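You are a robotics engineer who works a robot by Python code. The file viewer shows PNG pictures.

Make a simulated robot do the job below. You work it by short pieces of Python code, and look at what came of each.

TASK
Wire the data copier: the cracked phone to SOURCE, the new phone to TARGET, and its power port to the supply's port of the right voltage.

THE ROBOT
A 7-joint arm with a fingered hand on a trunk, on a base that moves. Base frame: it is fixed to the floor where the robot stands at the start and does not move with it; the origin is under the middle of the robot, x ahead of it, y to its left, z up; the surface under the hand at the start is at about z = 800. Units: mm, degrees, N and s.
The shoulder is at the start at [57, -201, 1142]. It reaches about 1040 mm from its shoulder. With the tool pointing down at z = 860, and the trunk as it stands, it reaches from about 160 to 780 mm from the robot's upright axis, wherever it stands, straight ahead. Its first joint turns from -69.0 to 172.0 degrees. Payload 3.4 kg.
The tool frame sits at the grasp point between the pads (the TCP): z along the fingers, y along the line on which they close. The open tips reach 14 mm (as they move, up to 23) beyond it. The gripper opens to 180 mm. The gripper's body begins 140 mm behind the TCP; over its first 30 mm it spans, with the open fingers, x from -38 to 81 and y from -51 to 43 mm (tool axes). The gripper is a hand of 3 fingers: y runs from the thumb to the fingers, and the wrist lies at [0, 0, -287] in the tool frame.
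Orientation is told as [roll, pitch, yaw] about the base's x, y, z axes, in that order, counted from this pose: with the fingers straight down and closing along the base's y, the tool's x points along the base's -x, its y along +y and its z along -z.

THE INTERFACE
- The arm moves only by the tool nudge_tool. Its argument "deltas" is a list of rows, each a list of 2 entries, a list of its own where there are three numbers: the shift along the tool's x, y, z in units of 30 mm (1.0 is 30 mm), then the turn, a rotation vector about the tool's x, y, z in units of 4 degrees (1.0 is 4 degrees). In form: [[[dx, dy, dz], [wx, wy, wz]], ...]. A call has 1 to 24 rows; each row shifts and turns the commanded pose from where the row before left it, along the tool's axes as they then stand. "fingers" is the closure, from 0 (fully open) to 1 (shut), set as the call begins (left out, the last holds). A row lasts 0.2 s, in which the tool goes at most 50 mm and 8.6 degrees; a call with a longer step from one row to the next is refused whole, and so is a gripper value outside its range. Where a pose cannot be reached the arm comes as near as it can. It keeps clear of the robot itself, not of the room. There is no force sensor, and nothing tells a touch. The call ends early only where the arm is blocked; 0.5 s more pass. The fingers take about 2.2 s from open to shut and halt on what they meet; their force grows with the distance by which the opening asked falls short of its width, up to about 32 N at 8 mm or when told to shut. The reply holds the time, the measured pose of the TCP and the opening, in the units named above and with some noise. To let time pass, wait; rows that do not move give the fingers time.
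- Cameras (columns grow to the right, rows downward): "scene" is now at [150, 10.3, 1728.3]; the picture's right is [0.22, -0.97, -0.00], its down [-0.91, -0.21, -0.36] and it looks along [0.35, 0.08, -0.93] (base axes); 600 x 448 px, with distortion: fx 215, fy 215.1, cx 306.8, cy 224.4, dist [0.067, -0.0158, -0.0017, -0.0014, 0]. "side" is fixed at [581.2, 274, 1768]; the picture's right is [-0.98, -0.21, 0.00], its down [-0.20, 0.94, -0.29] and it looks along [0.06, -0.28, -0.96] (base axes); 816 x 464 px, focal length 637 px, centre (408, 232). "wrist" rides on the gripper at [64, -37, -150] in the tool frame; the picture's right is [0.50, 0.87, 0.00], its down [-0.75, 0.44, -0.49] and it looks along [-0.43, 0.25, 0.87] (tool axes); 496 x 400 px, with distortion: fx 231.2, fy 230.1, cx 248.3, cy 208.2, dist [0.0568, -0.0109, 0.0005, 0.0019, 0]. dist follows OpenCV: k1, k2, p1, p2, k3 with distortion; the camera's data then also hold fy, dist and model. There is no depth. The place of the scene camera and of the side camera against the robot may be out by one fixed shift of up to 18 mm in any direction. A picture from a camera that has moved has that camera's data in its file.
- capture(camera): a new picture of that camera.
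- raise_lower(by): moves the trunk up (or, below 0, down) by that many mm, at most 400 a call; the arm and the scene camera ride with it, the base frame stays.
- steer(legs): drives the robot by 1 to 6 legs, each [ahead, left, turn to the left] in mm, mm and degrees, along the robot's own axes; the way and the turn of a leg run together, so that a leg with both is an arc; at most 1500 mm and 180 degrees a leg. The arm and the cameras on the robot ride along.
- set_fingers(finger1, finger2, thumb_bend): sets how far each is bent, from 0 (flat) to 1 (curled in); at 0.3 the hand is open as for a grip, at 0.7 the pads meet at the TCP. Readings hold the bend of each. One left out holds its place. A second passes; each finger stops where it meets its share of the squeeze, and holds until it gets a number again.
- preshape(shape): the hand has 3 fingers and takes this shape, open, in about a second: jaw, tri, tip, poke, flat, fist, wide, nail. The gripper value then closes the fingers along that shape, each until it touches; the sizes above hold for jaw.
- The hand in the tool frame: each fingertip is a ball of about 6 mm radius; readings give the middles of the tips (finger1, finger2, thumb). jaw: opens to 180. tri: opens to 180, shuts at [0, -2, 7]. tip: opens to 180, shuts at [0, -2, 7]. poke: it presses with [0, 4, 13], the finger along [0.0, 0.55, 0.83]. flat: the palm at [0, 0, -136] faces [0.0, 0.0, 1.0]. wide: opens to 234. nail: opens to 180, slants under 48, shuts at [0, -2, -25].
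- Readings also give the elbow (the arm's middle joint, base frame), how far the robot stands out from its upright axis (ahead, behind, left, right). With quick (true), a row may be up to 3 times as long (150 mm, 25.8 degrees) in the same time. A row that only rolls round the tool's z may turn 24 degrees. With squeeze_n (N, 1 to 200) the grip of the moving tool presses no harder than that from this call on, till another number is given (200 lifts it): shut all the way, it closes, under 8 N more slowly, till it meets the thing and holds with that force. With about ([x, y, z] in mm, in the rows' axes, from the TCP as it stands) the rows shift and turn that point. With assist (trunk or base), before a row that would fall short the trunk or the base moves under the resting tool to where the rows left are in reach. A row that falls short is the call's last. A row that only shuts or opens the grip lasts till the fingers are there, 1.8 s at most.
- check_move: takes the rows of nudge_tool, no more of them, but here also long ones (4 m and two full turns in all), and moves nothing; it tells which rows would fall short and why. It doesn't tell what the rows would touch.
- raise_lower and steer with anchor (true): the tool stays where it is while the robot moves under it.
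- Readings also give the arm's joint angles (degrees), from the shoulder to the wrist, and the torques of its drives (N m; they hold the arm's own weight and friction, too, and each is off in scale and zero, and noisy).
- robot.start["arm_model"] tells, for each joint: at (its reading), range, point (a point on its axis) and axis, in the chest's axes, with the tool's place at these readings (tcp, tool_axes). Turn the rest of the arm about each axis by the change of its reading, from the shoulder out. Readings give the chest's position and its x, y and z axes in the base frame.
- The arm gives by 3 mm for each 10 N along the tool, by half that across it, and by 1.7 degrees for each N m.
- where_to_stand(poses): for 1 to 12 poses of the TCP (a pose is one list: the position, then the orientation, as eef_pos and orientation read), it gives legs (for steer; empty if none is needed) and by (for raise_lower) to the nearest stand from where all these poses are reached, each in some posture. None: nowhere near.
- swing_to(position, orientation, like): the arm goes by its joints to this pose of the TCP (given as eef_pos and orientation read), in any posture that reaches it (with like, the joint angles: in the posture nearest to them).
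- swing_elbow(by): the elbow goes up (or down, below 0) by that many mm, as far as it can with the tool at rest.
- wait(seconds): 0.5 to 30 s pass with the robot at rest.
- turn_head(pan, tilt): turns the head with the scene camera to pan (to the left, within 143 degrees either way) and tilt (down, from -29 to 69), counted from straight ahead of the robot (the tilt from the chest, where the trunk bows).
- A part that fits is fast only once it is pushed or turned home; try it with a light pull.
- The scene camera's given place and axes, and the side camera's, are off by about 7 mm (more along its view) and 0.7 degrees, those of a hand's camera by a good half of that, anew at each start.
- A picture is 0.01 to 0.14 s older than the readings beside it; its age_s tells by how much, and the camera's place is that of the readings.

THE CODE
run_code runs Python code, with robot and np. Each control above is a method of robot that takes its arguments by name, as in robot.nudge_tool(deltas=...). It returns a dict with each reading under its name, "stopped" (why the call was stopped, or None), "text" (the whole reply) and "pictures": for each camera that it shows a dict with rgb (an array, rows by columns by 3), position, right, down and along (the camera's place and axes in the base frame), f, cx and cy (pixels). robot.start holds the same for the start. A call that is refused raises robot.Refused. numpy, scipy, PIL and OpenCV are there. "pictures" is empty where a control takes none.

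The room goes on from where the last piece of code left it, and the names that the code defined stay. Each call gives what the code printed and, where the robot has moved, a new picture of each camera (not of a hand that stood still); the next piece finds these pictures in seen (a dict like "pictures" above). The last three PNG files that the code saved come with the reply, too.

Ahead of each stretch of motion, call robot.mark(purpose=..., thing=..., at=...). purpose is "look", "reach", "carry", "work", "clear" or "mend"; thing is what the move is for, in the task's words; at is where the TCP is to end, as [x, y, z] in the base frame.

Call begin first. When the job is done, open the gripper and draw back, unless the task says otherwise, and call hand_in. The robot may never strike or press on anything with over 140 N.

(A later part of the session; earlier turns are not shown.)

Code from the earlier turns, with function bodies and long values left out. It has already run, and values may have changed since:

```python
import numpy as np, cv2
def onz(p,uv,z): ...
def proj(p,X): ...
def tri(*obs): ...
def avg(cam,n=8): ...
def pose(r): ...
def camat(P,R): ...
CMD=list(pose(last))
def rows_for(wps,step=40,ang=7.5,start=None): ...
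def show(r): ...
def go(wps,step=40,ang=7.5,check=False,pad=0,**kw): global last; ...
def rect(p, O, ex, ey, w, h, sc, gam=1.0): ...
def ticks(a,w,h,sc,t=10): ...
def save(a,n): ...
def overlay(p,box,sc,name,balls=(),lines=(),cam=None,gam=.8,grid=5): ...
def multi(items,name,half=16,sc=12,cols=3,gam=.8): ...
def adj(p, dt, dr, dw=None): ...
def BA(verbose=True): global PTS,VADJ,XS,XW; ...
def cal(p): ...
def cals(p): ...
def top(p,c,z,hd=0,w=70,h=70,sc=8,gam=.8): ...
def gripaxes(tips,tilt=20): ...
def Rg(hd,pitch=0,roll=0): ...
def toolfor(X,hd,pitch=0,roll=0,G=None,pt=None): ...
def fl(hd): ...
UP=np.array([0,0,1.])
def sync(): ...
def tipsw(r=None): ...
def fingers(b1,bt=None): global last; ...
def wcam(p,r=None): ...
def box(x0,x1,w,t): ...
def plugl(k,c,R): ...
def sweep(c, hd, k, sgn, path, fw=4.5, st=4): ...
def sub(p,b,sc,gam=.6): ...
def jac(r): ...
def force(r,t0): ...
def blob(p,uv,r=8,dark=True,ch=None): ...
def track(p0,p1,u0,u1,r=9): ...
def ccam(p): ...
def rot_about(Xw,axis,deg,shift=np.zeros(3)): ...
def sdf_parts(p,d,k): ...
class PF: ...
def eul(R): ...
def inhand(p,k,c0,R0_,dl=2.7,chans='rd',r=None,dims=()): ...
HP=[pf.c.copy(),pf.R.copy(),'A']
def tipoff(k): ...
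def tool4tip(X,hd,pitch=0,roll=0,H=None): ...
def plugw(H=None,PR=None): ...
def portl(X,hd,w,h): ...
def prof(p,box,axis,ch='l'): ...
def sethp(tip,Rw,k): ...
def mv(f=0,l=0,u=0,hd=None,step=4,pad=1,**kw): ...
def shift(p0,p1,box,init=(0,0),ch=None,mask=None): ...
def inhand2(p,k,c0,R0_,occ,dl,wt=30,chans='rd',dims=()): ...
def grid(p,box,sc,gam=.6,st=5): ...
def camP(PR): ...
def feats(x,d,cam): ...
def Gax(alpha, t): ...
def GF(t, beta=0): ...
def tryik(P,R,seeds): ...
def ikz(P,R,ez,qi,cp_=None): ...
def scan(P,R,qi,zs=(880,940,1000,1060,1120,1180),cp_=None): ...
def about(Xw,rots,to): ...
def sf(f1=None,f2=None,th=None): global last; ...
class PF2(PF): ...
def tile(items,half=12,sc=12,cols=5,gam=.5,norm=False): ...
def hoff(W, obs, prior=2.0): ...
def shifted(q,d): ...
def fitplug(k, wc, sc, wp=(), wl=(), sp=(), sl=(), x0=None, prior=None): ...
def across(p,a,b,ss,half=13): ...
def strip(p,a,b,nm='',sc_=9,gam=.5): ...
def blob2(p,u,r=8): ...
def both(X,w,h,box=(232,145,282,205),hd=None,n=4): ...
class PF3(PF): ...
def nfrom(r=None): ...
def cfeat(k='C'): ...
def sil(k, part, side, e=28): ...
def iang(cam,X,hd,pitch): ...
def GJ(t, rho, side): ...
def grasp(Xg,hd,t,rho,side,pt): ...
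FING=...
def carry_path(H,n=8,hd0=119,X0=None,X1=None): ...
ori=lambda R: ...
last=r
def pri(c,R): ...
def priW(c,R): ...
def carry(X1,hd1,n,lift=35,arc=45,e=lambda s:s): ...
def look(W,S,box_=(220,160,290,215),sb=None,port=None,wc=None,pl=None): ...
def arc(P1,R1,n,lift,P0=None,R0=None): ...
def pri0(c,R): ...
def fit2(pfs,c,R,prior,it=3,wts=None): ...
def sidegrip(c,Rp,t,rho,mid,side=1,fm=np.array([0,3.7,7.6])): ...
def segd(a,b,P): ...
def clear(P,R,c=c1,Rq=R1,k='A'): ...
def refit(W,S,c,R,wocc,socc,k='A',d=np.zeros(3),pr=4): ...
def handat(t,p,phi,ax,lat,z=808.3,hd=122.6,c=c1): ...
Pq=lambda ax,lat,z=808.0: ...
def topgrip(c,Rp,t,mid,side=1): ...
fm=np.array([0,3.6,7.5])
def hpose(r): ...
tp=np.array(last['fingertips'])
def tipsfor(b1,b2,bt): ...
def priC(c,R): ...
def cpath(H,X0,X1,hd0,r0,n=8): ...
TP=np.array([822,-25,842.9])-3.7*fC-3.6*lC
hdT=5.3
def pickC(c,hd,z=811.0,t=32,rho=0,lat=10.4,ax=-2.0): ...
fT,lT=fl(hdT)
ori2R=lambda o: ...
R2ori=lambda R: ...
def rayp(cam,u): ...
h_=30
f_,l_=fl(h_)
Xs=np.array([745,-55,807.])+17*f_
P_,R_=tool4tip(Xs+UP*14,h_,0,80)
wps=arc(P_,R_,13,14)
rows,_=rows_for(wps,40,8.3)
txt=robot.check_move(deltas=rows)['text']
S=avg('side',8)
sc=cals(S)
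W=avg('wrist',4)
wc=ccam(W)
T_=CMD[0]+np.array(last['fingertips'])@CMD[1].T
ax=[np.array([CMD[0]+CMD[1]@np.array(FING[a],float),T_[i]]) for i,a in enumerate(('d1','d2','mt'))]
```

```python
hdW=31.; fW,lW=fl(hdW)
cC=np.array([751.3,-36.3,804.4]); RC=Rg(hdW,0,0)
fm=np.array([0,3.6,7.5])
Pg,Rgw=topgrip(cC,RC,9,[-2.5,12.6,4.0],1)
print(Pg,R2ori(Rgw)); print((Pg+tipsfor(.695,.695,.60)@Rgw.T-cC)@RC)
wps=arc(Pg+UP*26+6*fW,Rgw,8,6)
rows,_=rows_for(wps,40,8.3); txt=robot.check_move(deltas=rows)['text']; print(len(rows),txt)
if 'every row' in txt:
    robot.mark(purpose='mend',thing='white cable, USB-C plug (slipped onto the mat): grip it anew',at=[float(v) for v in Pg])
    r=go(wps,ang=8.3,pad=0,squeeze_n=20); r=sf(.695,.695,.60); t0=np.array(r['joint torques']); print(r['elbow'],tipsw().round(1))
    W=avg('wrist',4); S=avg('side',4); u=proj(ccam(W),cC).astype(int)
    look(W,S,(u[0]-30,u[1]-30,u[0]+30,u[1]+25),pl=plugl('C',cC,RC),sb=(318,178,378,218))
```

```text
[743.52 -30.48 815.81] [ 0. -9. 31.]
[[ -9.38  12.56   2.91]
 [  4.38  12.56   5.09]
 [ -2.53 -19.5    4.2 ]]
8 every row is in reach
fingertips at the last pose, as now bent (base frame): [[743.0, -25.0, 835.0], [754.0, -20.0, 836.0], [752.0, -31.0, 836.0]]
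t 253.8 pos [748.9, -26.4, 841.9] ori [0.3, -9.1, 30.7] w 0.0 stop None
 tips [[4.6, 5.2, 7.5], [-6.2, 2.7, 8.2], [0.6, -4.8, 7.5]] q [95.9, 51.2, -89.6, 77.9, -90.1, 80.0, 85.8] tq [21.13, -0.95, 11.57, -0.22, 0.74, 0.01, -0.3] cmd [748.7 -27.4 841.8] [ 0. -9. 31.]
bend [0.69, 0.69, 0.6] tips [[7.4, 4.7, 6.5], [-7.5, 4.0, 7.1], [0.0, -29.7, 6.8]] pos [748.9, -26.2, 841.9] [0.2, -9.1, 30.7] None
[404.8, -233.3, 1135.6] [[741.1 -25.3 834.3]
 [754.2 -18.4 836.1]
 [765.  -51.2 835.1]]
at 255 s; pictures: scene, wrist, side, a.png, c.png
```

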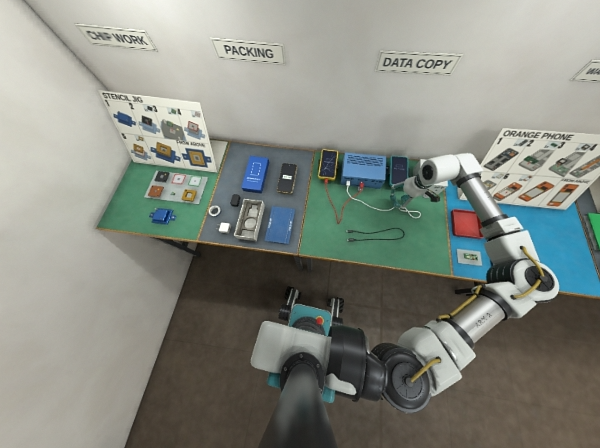

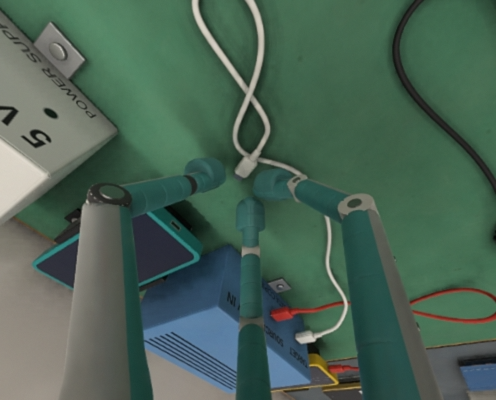

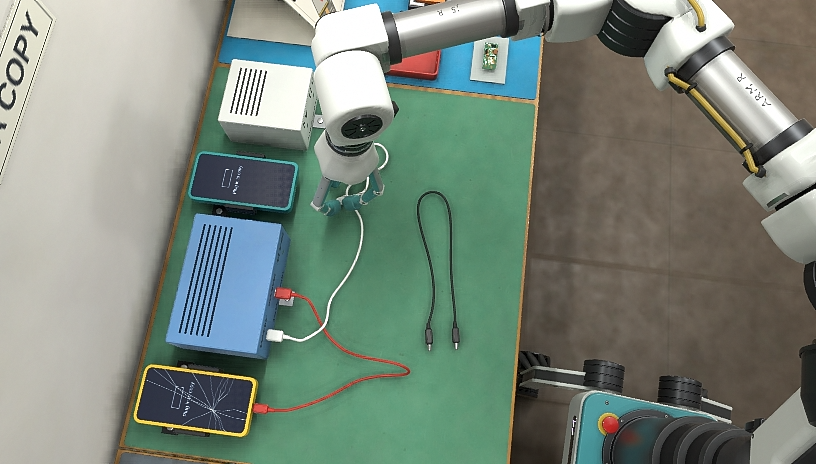

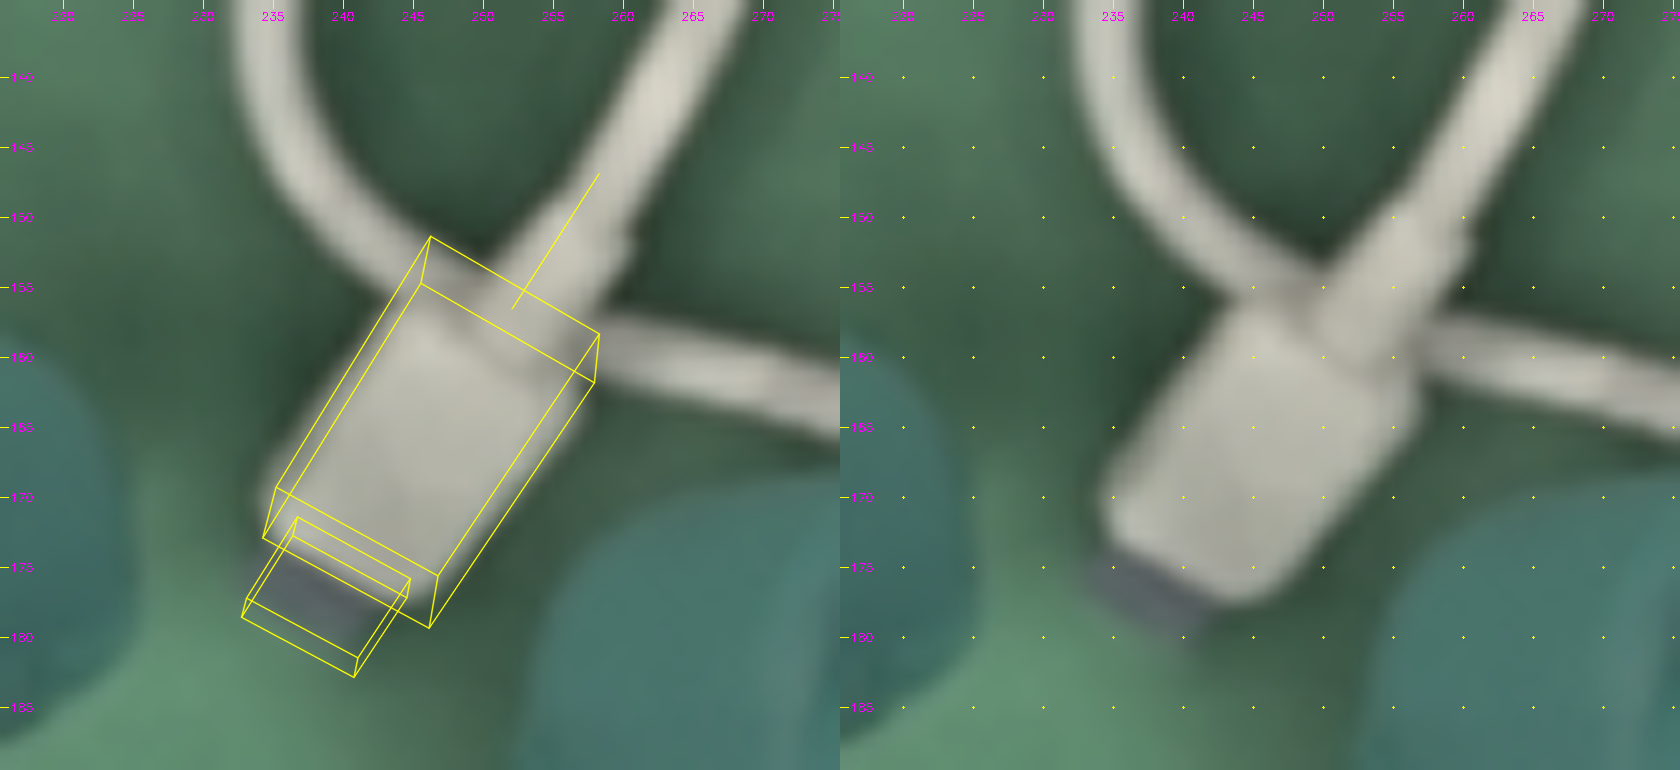

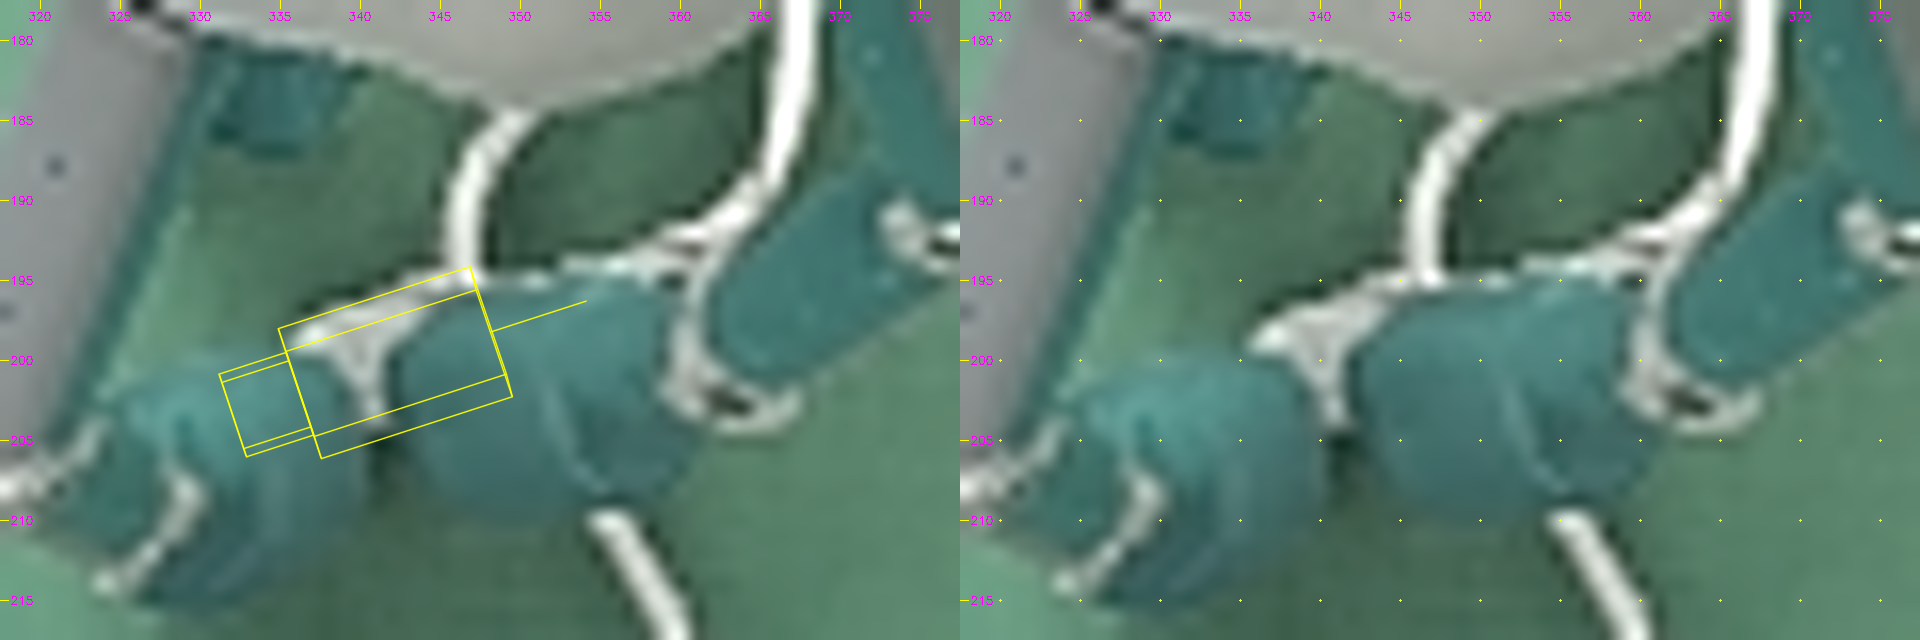

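```python
wc=ccam(W)
dR=np.array(last['eef_pos'])-CMD[0]; print(dR)
print('port px',proj(wc,TP)); save(grid(W,(155,205,205,250),14,.7),'b.png')
occ=[[(228,135),(238,135),(240,145),(249,152.5),(244,156),(232,152)],[(258.5,156),(280,158),(280,168),(258.5,164)],[(252,190),(253,176),(260,169),(280,166),(280,190)],[(256,146),(262,135),(272,135),(262,150)]]
c_i=cC+UP*2; R_i=Rg(31,-10,0)
pw=PF3(W,wc,'C',c_i,R_i,chans='rb',occ=occ)
def pri(c_,R_):
    low=c_+R_@np.array([9,0,-3.4]); return np.r_[(low[2]-801)/.3,(c_-c_i)[:2]/3]
cf,Rf=fit2([pw],c_i,R_i,pri); pw.show('a.png')
```

```text
[0.24 1.19 0.09]
port px [177.76 225.41]
[751.44 -36.63 805.69] [28.23 -7.41 -8.99]
at 255 s; pictures: b.png, a.png
```

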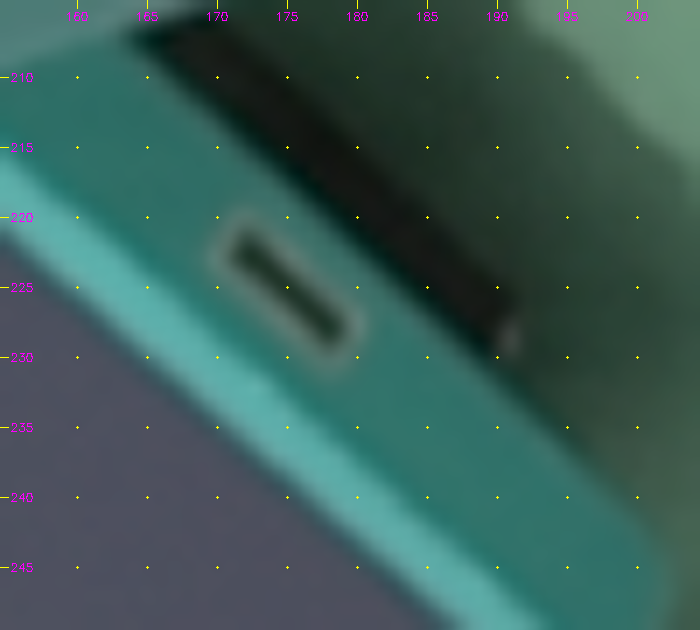

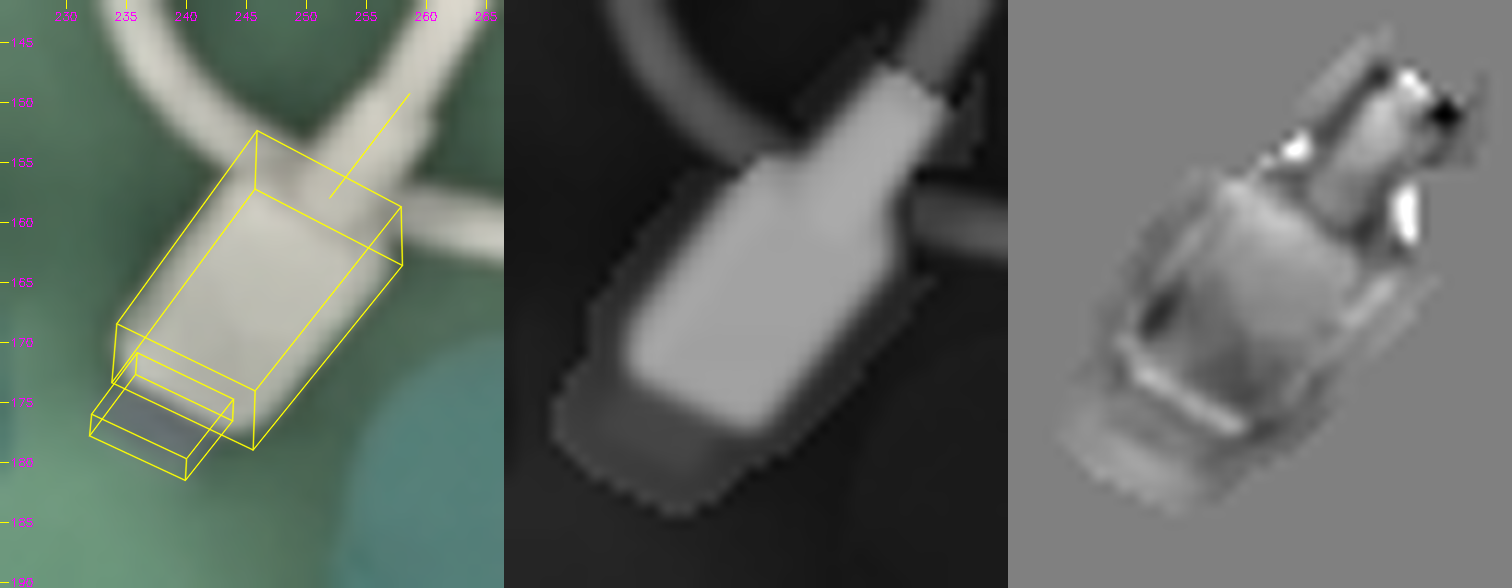

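```python
hdW=29.5; fW,lW=fl(hdW); cC=cf.copy(); RC=Rg(hdW,-8.5,0)
Pg,Rgw=topgrip(cC,RC,9,[-2.3,12.8,1.4],1)
print(Pg,R2ori(Rgw),(Pg+np.array(last['fingertips'])@Rgw.T).round(1))
r=go([(Pg+UP*8+3*fW+1.0*lW,Rgw,10),(Pg+UP*1.5+2*fW+.5*lW,Rgw,5),(Pg,Rgw,4)],pad=1)
print(force(r,t0),tipsw().round(1))
W=avg('wrist',4); S=avg('side',4); u=proj(ccam(W),cC).astype(int)
look(W,S,(u[0]-30,u[1]-30,u[0]+30,u[1]+25),pl=plugl('C',cf,Rf),sb=(318,178,378,218))
```

```text
[745.05 -29.68 814.91] [-0.  -0.5 29.5] [[736.3 -29.2 808.3]
 [749.7 -22.5 807.9]
 [759.7 -55.5 808.1]]
t 256.1 pos [745.5, -30.1, 816.5] ori [0.0, -0.6, 29.3] w 19.5 stop None
 tips [[7.4, 4.7, 6.5], [-7.5, 4.0, 7.1], [0.0, -29.7, 6.8]] q [95.3, 45.3, -92.0, 70.2, -90.3, 85.7, 85.6] tq [21.39, 0.16, 11.04, -0.13, 0.66, 0.03, -0.23] cmd [745.  -29.7 814.9] [ 0.  -0.5 29.5]
(array([0.2, 0.5, 0.3]), array([ 1.1, -0.2, -0.6,  0.3, -0. , -0. ,  0. ])) [[736.8 -29.6 809.9]
 [750.1 -22.9 809.5]
 [760.1 -56.  809.7]]
at 256 s; pictures: scene, wrist, side, a.png, c.png
```

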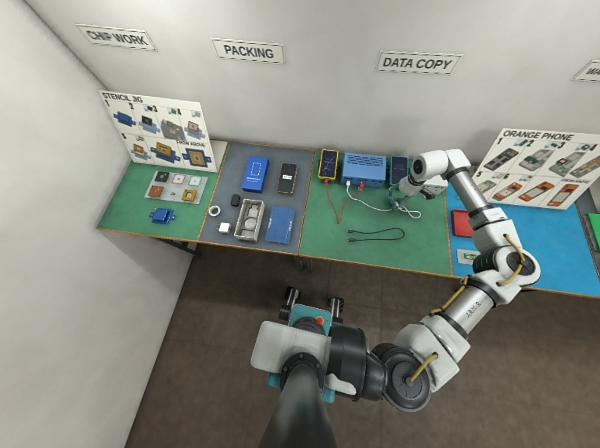

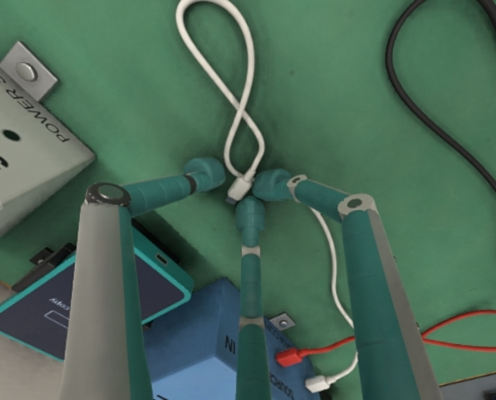

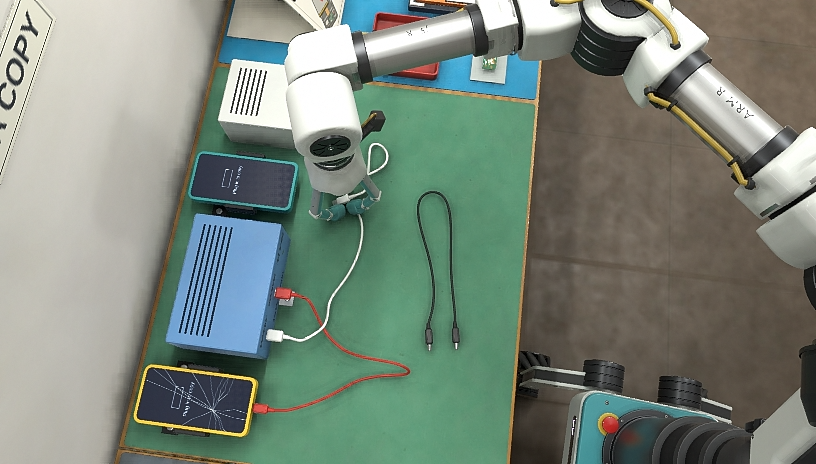

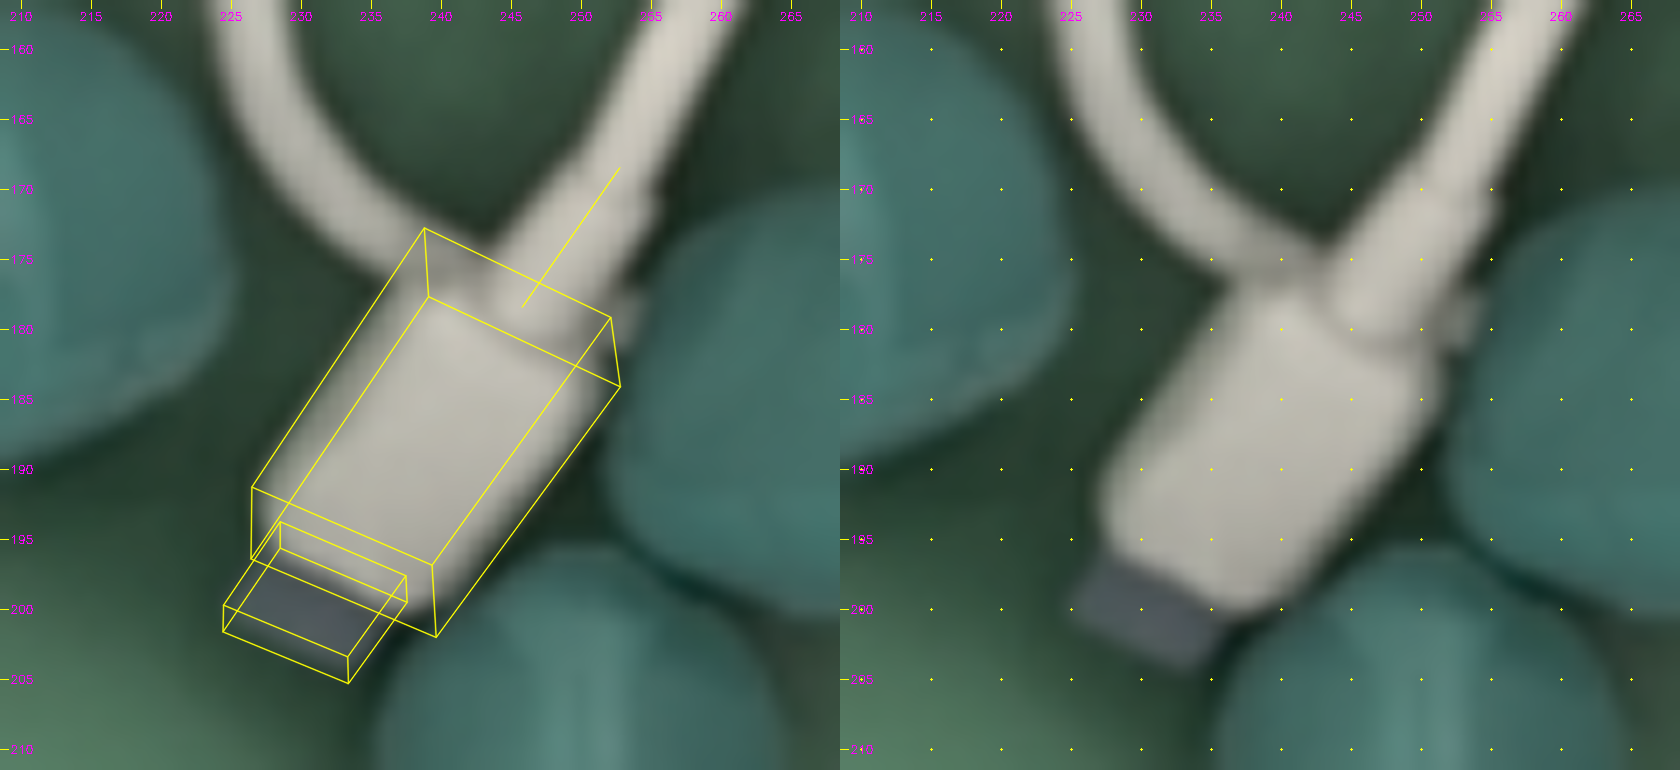

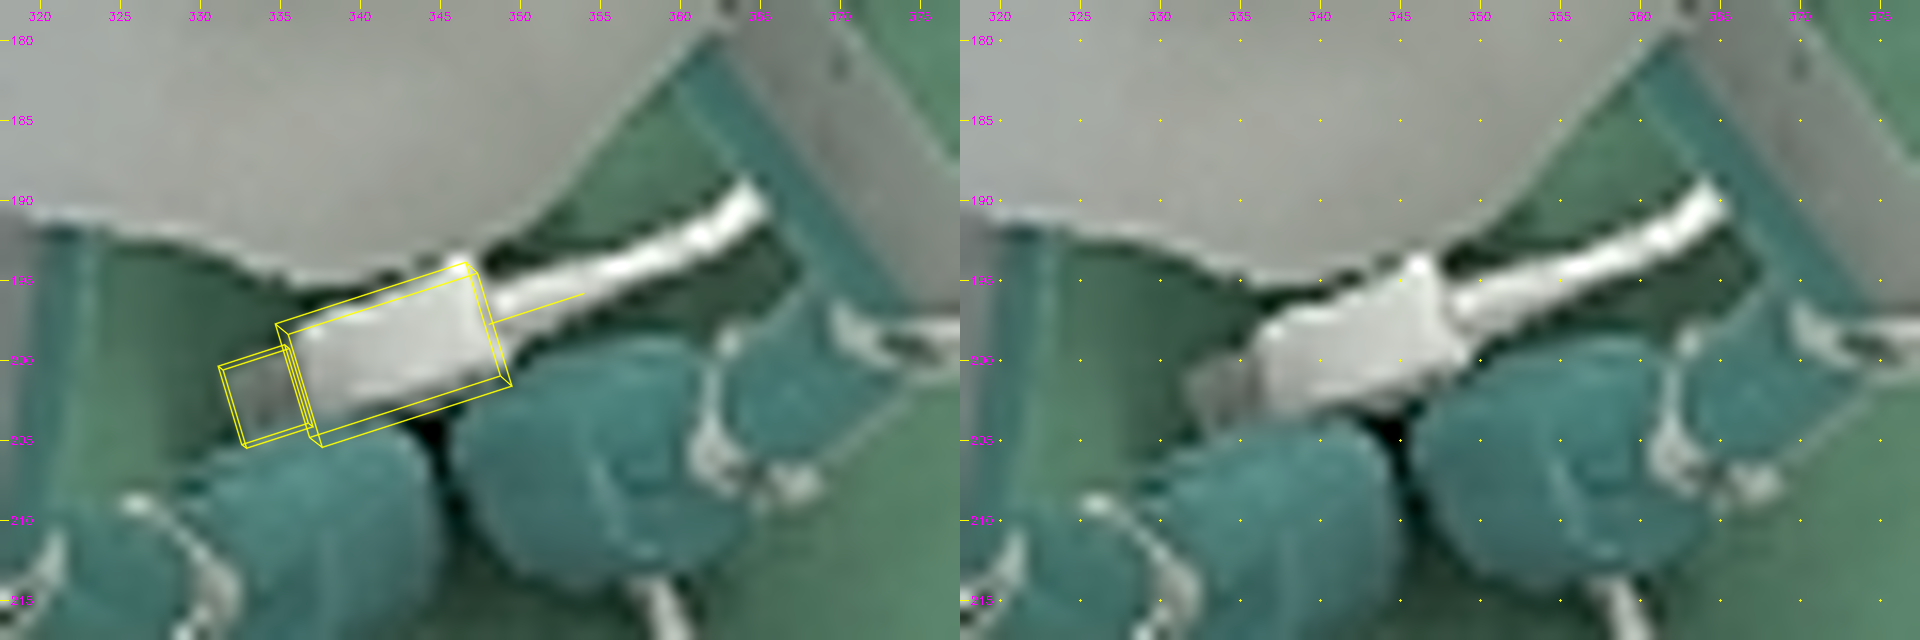

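```python
r=go([(CMD[0]-1.6*UP+0.5*fW,Rgw)],pad=1); print(force(r,t0),tipsw().round(1))
r=sf(.705,.705,.672); print(force(r,t0))
W=avg('wrist',4); S=avg('side',4)
look(W,S,(u[0]-30,u[1]-30,u[0]+30,u[1]+25),pl=plugl('C',cf,Rf),sb=(318,178,378,218))
```

```text
t 256.7 pos [745.9, -30.0, 816.1] ori [0.0, -0.6, 29.3] w 19.5 stop None
 tips [[7.4, 4.7, 6.5], [-7.5, 4.0, 7.1], [0.0, -29.7, 6.8]] q [95.3, 45.2, -92.0, 70.0, -90.3, 85.7, 85.5] tq [20.65, -0.79, 10.49, -0.79, 0.56, -0.1, -0.29] cmd [745.5 -29.4 813.3] [ 0.  -0.5 29.5]
(array([-0.4,  0.4,  1.9]), array([ 1.1, -1. , -0.7, -0.3,  0. ,  0. , -0.1])) [[737.2 -29.5 809.5]
 [750.5 -22.8 809.1]
 [760.5 -55.9 809.3]]
bend [0.69, 0.69, 0.67] tips [[6.6, 4.9, 7.9], [-6.2, 5.2, 7.8], [0.1, -15.0, 9.1]] pos [746.1, -30.0, 816.5] [-0.1, -0.6, 29.3] None
(array([ 0.1, -1. ,  3. ]), array([ 1.3, -0.6, -0.7,  0.2, -0. ,  0. ,  0. ]))
at 258 s; pictures: scene, wrist, side, a.png, c.png
```

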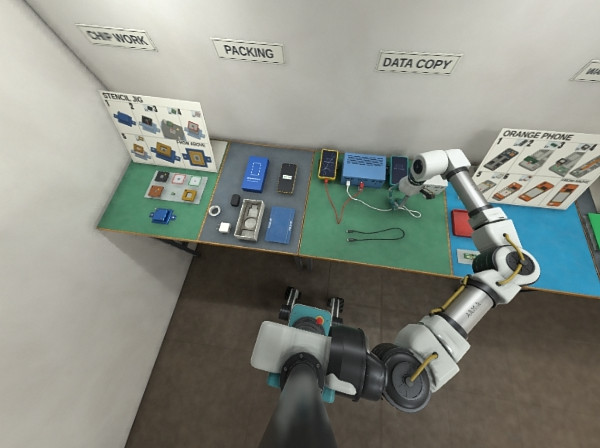

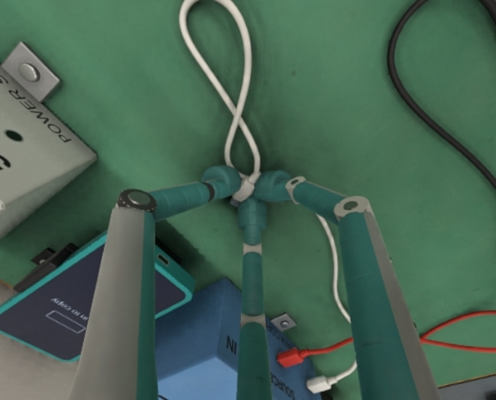

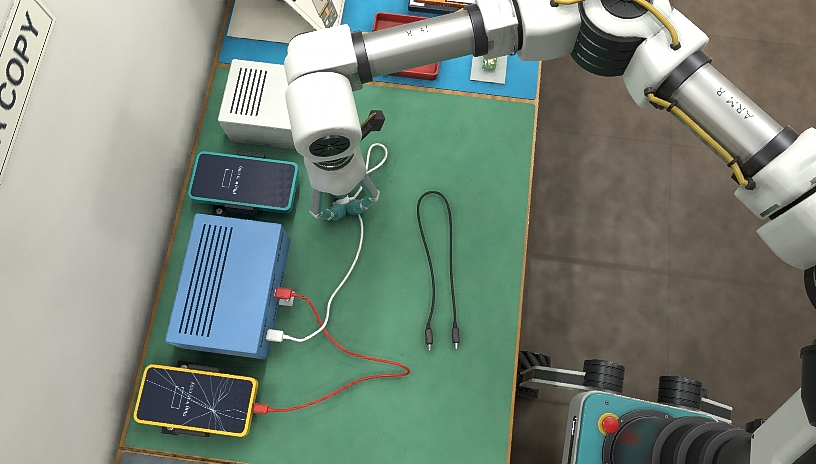

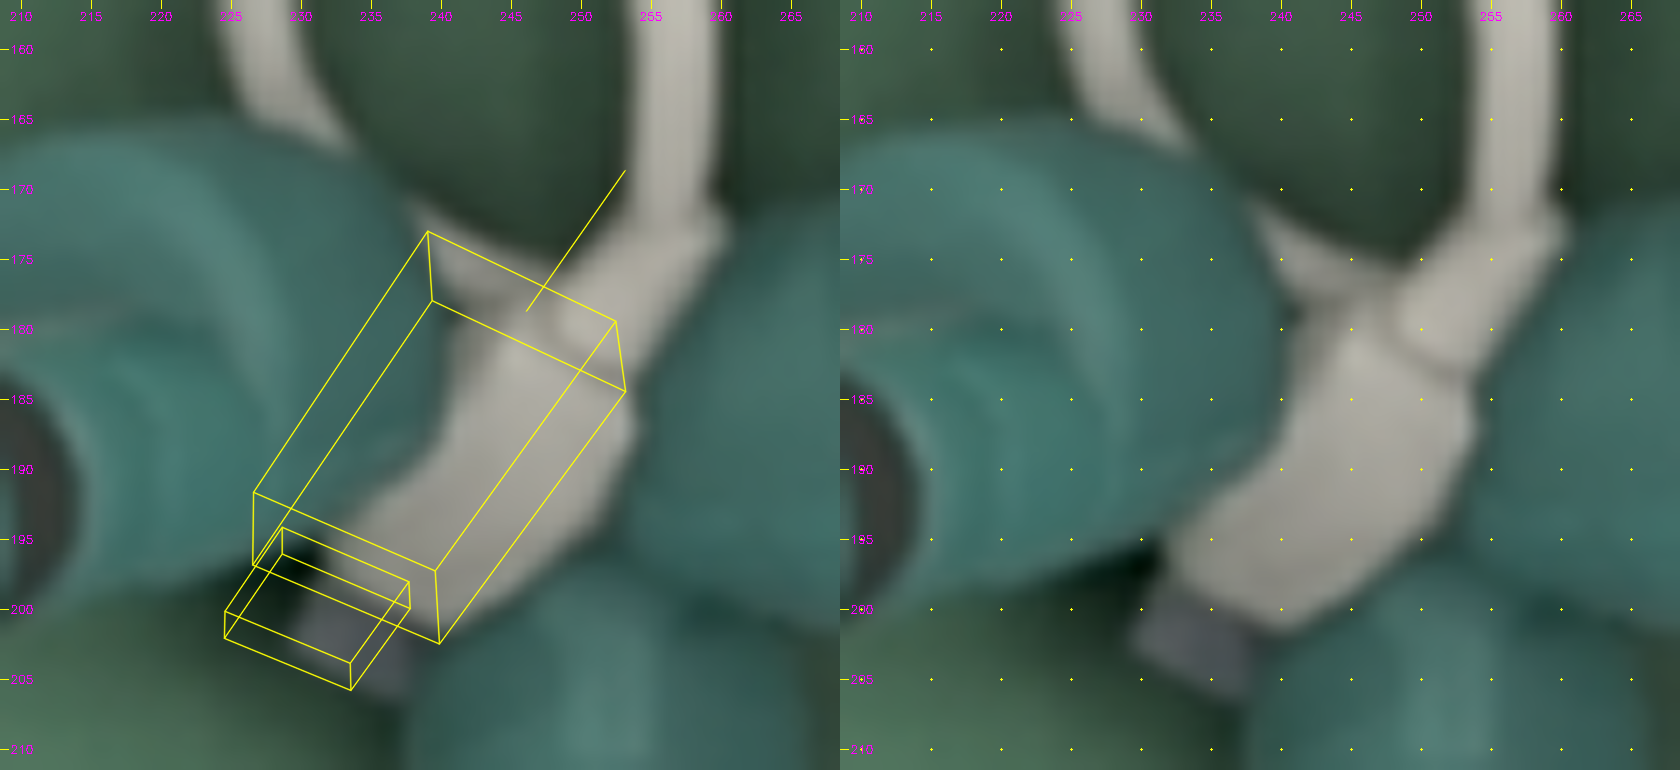

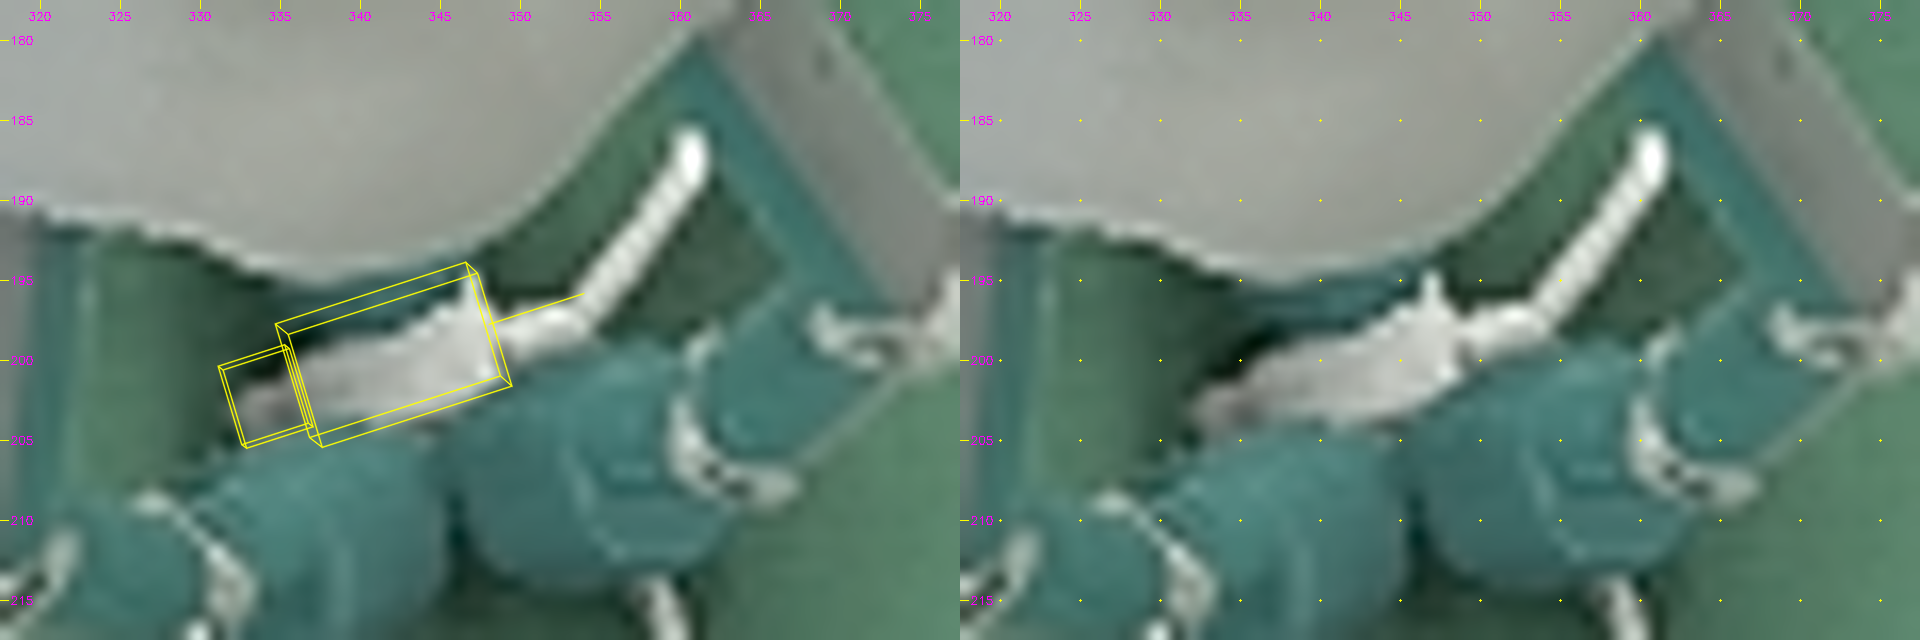

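```python
wc=ccam(W)
thumb=[(205,163),(225,163.5),(235,168),(240,175),(241.2,182),(240.8,189),(236,193),(230,196),(220,200),(205,202)]
fing=[(262,170),(258,177),(254,183),(253.3,188),(252,194),(246,198),(240,202.5),(237,205),(236,215),(275,215),(275,170)]
strand=[(236,168),(249,175),(247,178.5),(241,179)]
cordp=[(250,160),(262,160),(262,171),(252,171)]
WOC=[thumb,fing,strand,cordp]
c_i=cf+3.5*lW-1.5*UP; R_i=Rg(29.5,-8,-3)
pw=PF3(W,wc,'C',c_i,R_i,chans='rb',occ=WOC)
cg,Rgp=fit2([pw],c_i,R_i,lambda c_,R_:np.r_[(c_-c_i)/np.array([3,3,1.]),eul(R_)[2]/6]); pw.show('a.png')
print(CMD[1].T@(cg-CMD[0]), (CMD[0]+np.array(last['fingertips'])@CMD[1].T-cg)@Rgp)
```

```text
[750.35 -32.13 802.75] [ 28.71 -11.2   -6.38]
[-2.82 -4.74 10.59] [[ -9.89   9.38   1.75]
 [  2.61   9.55   4.48]
 [ -3.02 -10.33  -0.26]]
at 258 s; pictures: a.png
```

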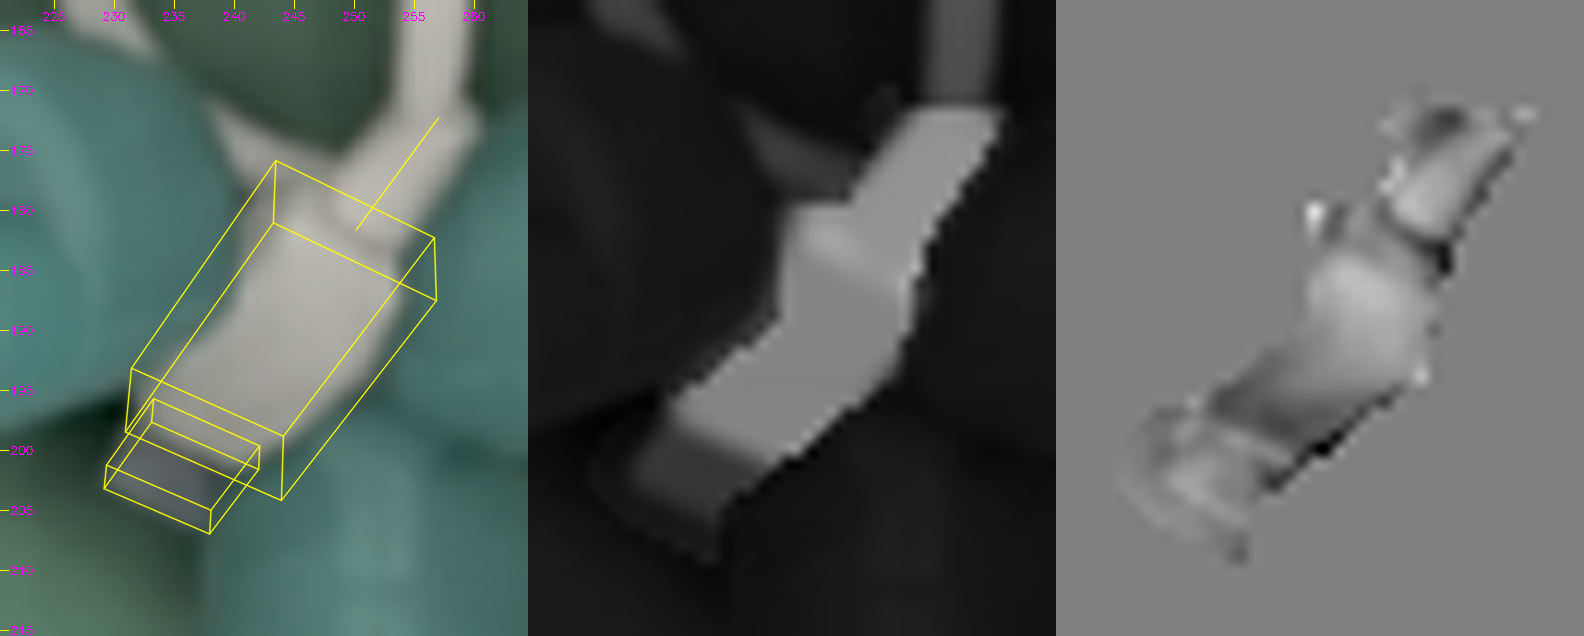

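```python
Rw=Rg(28.9,-10,-4); sethp(cg+Rw[:,0]*17,Rw,'C')
X1=TP-14*fT
X0,(h0,p0,r0)=plugw()
wps=[]
for s,sz in [(0.03,.2),(.2,.5),(.5,.8),(.8,.97),(1,1)]:
    X=X0+(X1-X0)*np.array([s,s,sz]); wps.append(tool4tip(X,h0+(hdT-h0)*s,p0*(1-s),r0*(1-s)))
rows,_=rows_for(wps,40,8.3); txt=robot.check_move(deltas=rows)['text']; print(len(rows),txt)
if 'every row' in txt:
    robot.mark(purpose='carry',thing='white cable, USB-C plug to the new phone',at=[float(v) for v in wps[-1][0]])
    r=go(wps,ang=8.3,pad=1); t0=np.array(r['joint torques'])
    W=avg('wrist',6); S=avg('side',4)
    look(W,S,(208,168,268,228),port=(TP,hdT,9.3,3.5))
```

```text
5 every row is in reach
fingertips at the last pose, as now bent (base frame): [[778.0, -23.0, 845.0], [789.0, -22.0, 848.0], [786.0, -42.0, 844.0]]
t 259.8 pos [783.4, -28.3, 853.6] ori [4.2, -10.6, 5.1] w 6.3 stop None
 tips [[6.6, 4.9, 7.9], [-6.8, 4.3, 8.4], [-0.3, -15.7, 9.5]] q [96.8, 48.6, -89.8, 72.4, -89.9, 78.4, 108.1] tq [21.05, -0.3, 11.95, -0.13, 0.75, -0.17, -0.21] cmd [782.6 -28.2 853.1] [  4.  -10.5   5.2]
at 260 s; pictures: scene, wrist, side, a.png, c.png
```

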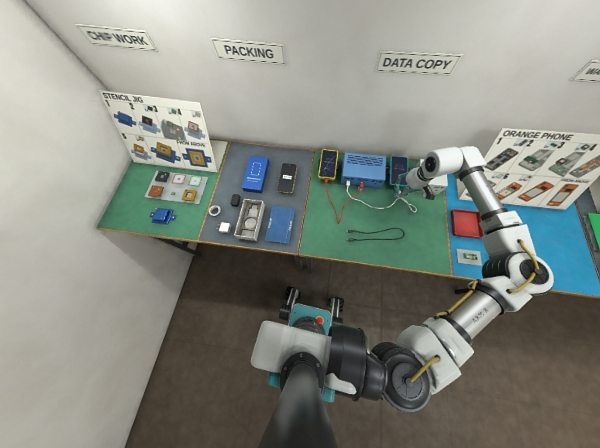

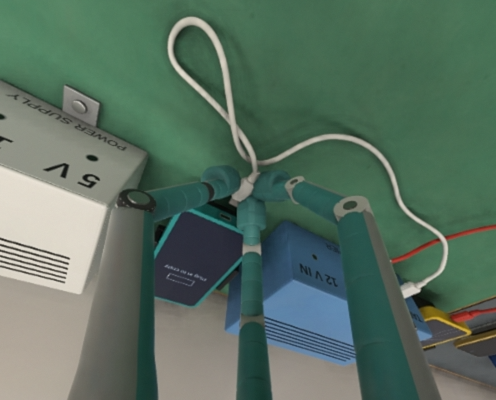

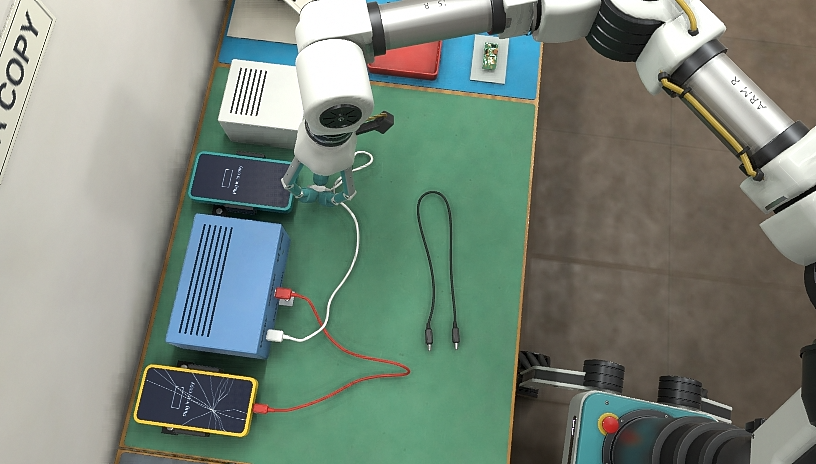

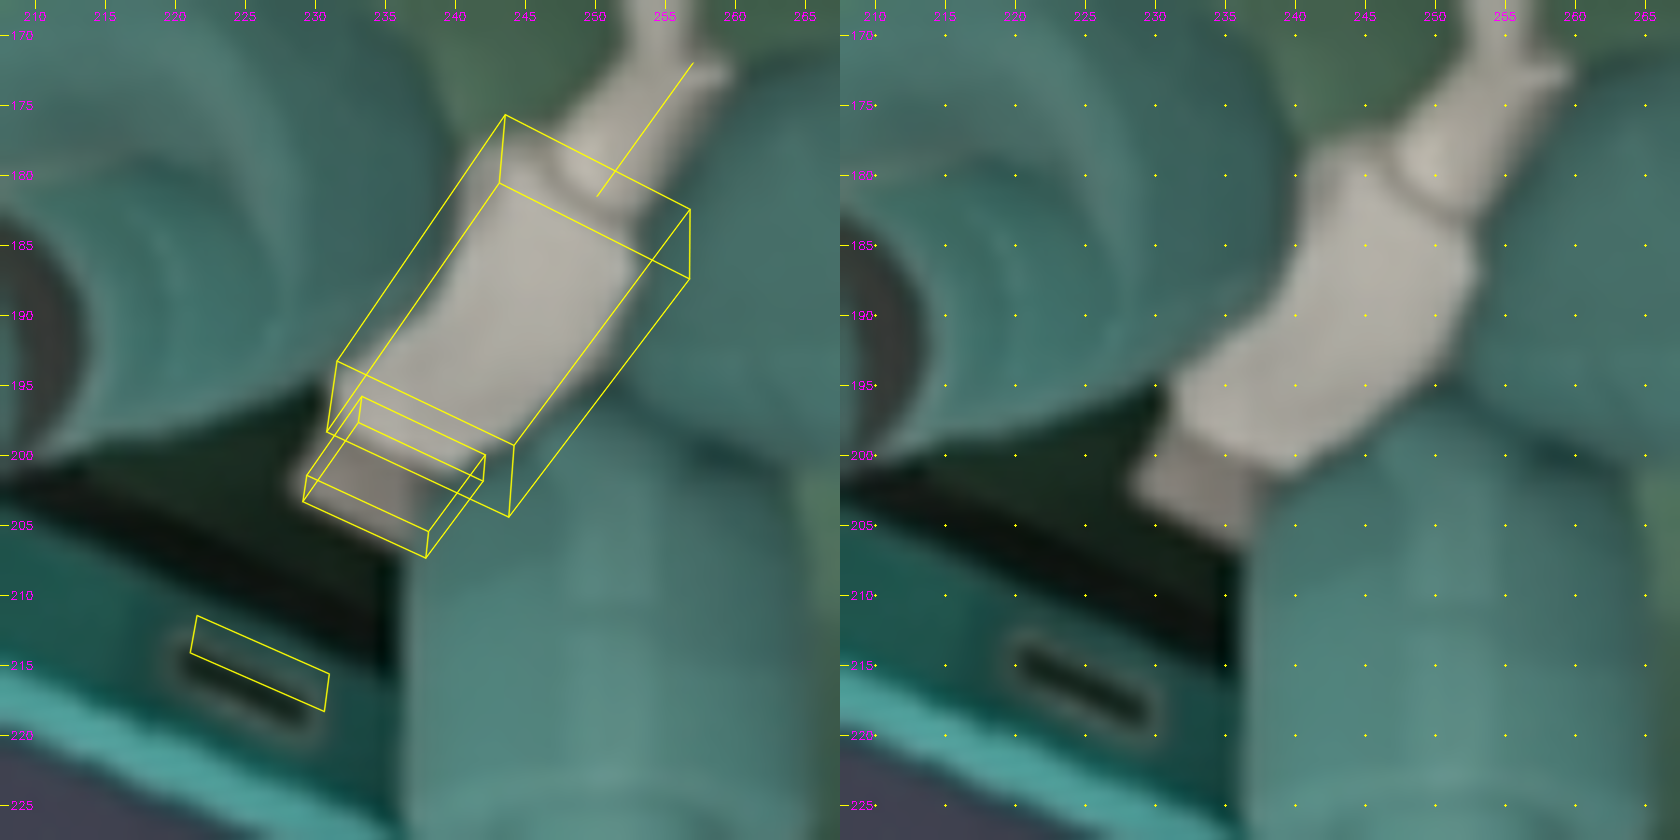

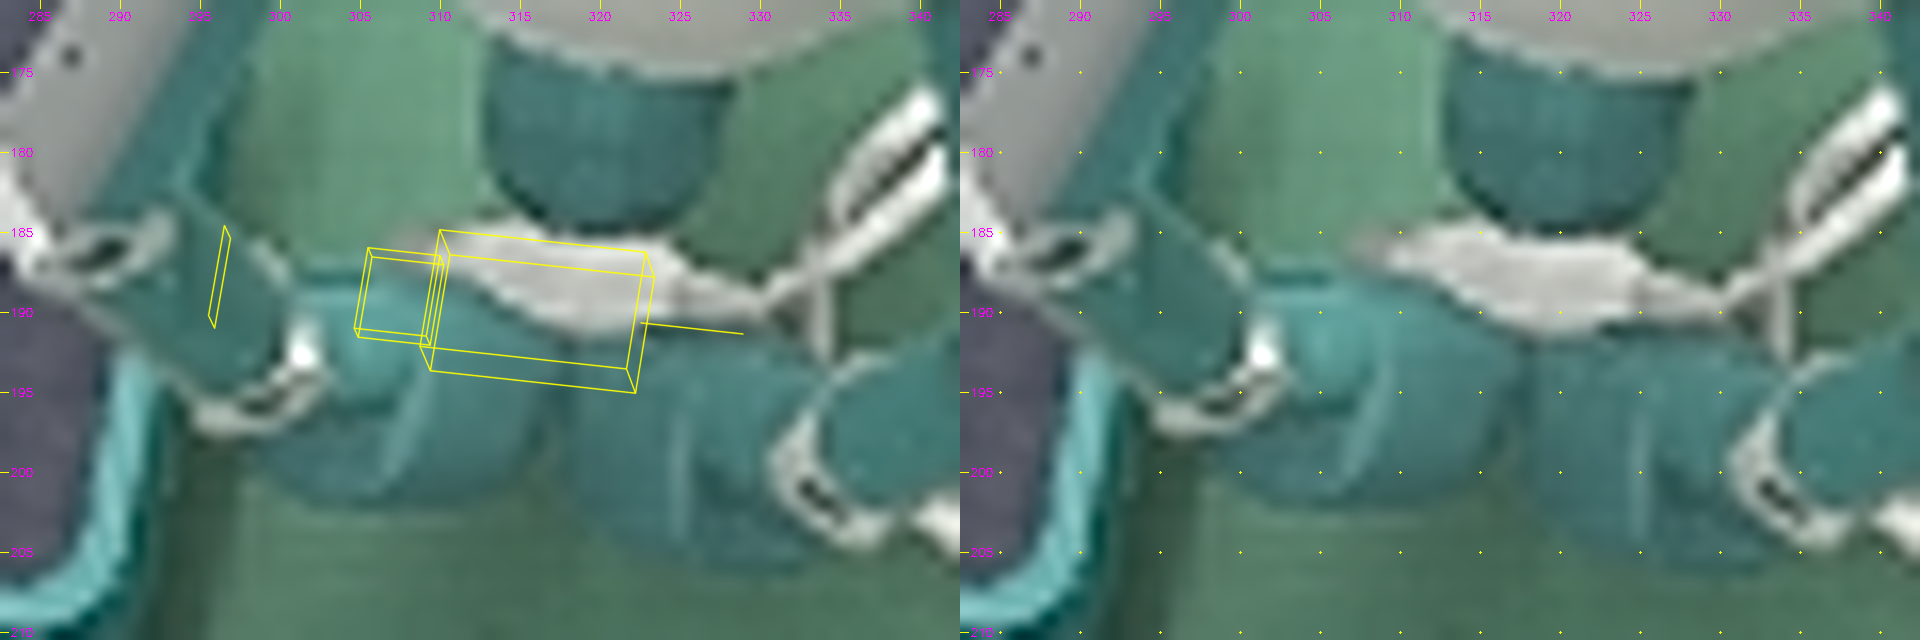

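```python
wc=ccam(W); sc=cals(S)
def camr(p,o): return cal(camat(np.array(p,float),ori2R(o)))
V=[(camr([769.7,-22.1,844.2],[-75.3,-9.1,36.9]),(231.0,210.8)),(camr([748.9,-26.3,841.9],[0.25,-9.1,30.7]),(175.1,225.2)),(camr(last['eef_pos'],last['orientation']),(224.8,216.6))]
print(tri(*V),TP); print(tri(V[0],V[2]),tri(V[1],V[2]))
WOC2=[[(x-.6,y-.2) for x,y in thumb],[(x-.6,y-.2) for x,y in fing],[(248,160),(262,160),(262,171),(250,171)]]
c_i=CMD[0]+CMD[1]@HP[0]; R_i=CMD[1]@HP[1]
pw=PF3(W,wc,'C',c_i,R_i,chans='rb',occ=WOC2)
cg,Rgp=fit2([pw],c_i,R_i,lambda c_,R_:np.r_[(c_-c_i)/np.array([3,3,1.]),eul(R_)[2]/6]); pw.show('a.png')
print(c_i,cg+Rgp[:,0]*17, (CMD[0]+np.array(last['fingertips'])@CMD[1].T-cg)@Rgp)
overlay(W,(140,195,260,320),8,'b.png',[],[np.array([TP+a*lT+b*fT+6*UP for a,b in[(-40,0),(40,0),(40,150),(-40,150),(-40,0)]])],cam=wc)
```

```text
(array([824.76, -27.13, 839.21]), [0.008548415368992465, 0.5127340848721174, 0.5096325505960285]) [818.58 -28.87 842.9 ]
(array([825.29, -27.19, 839.16]), [0.17478823511323877, 0.17478823511319336]) (array([825.63, -26.65, 838.21]), [0.5068557405414501, 0.506855740541463])
[786.52 -33.12 844.91] [ 6.06 -0.3  -0.61]
[787.72 -31.73 842.9 ] [803.43 -31.33 844.82] [[-8.38 10.85 -0.37]
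 [ 4.87 10.05  1.61]
 [-1.36 -9.69 -2.26]]
at 260 s; pictures: a.png, b.png
```

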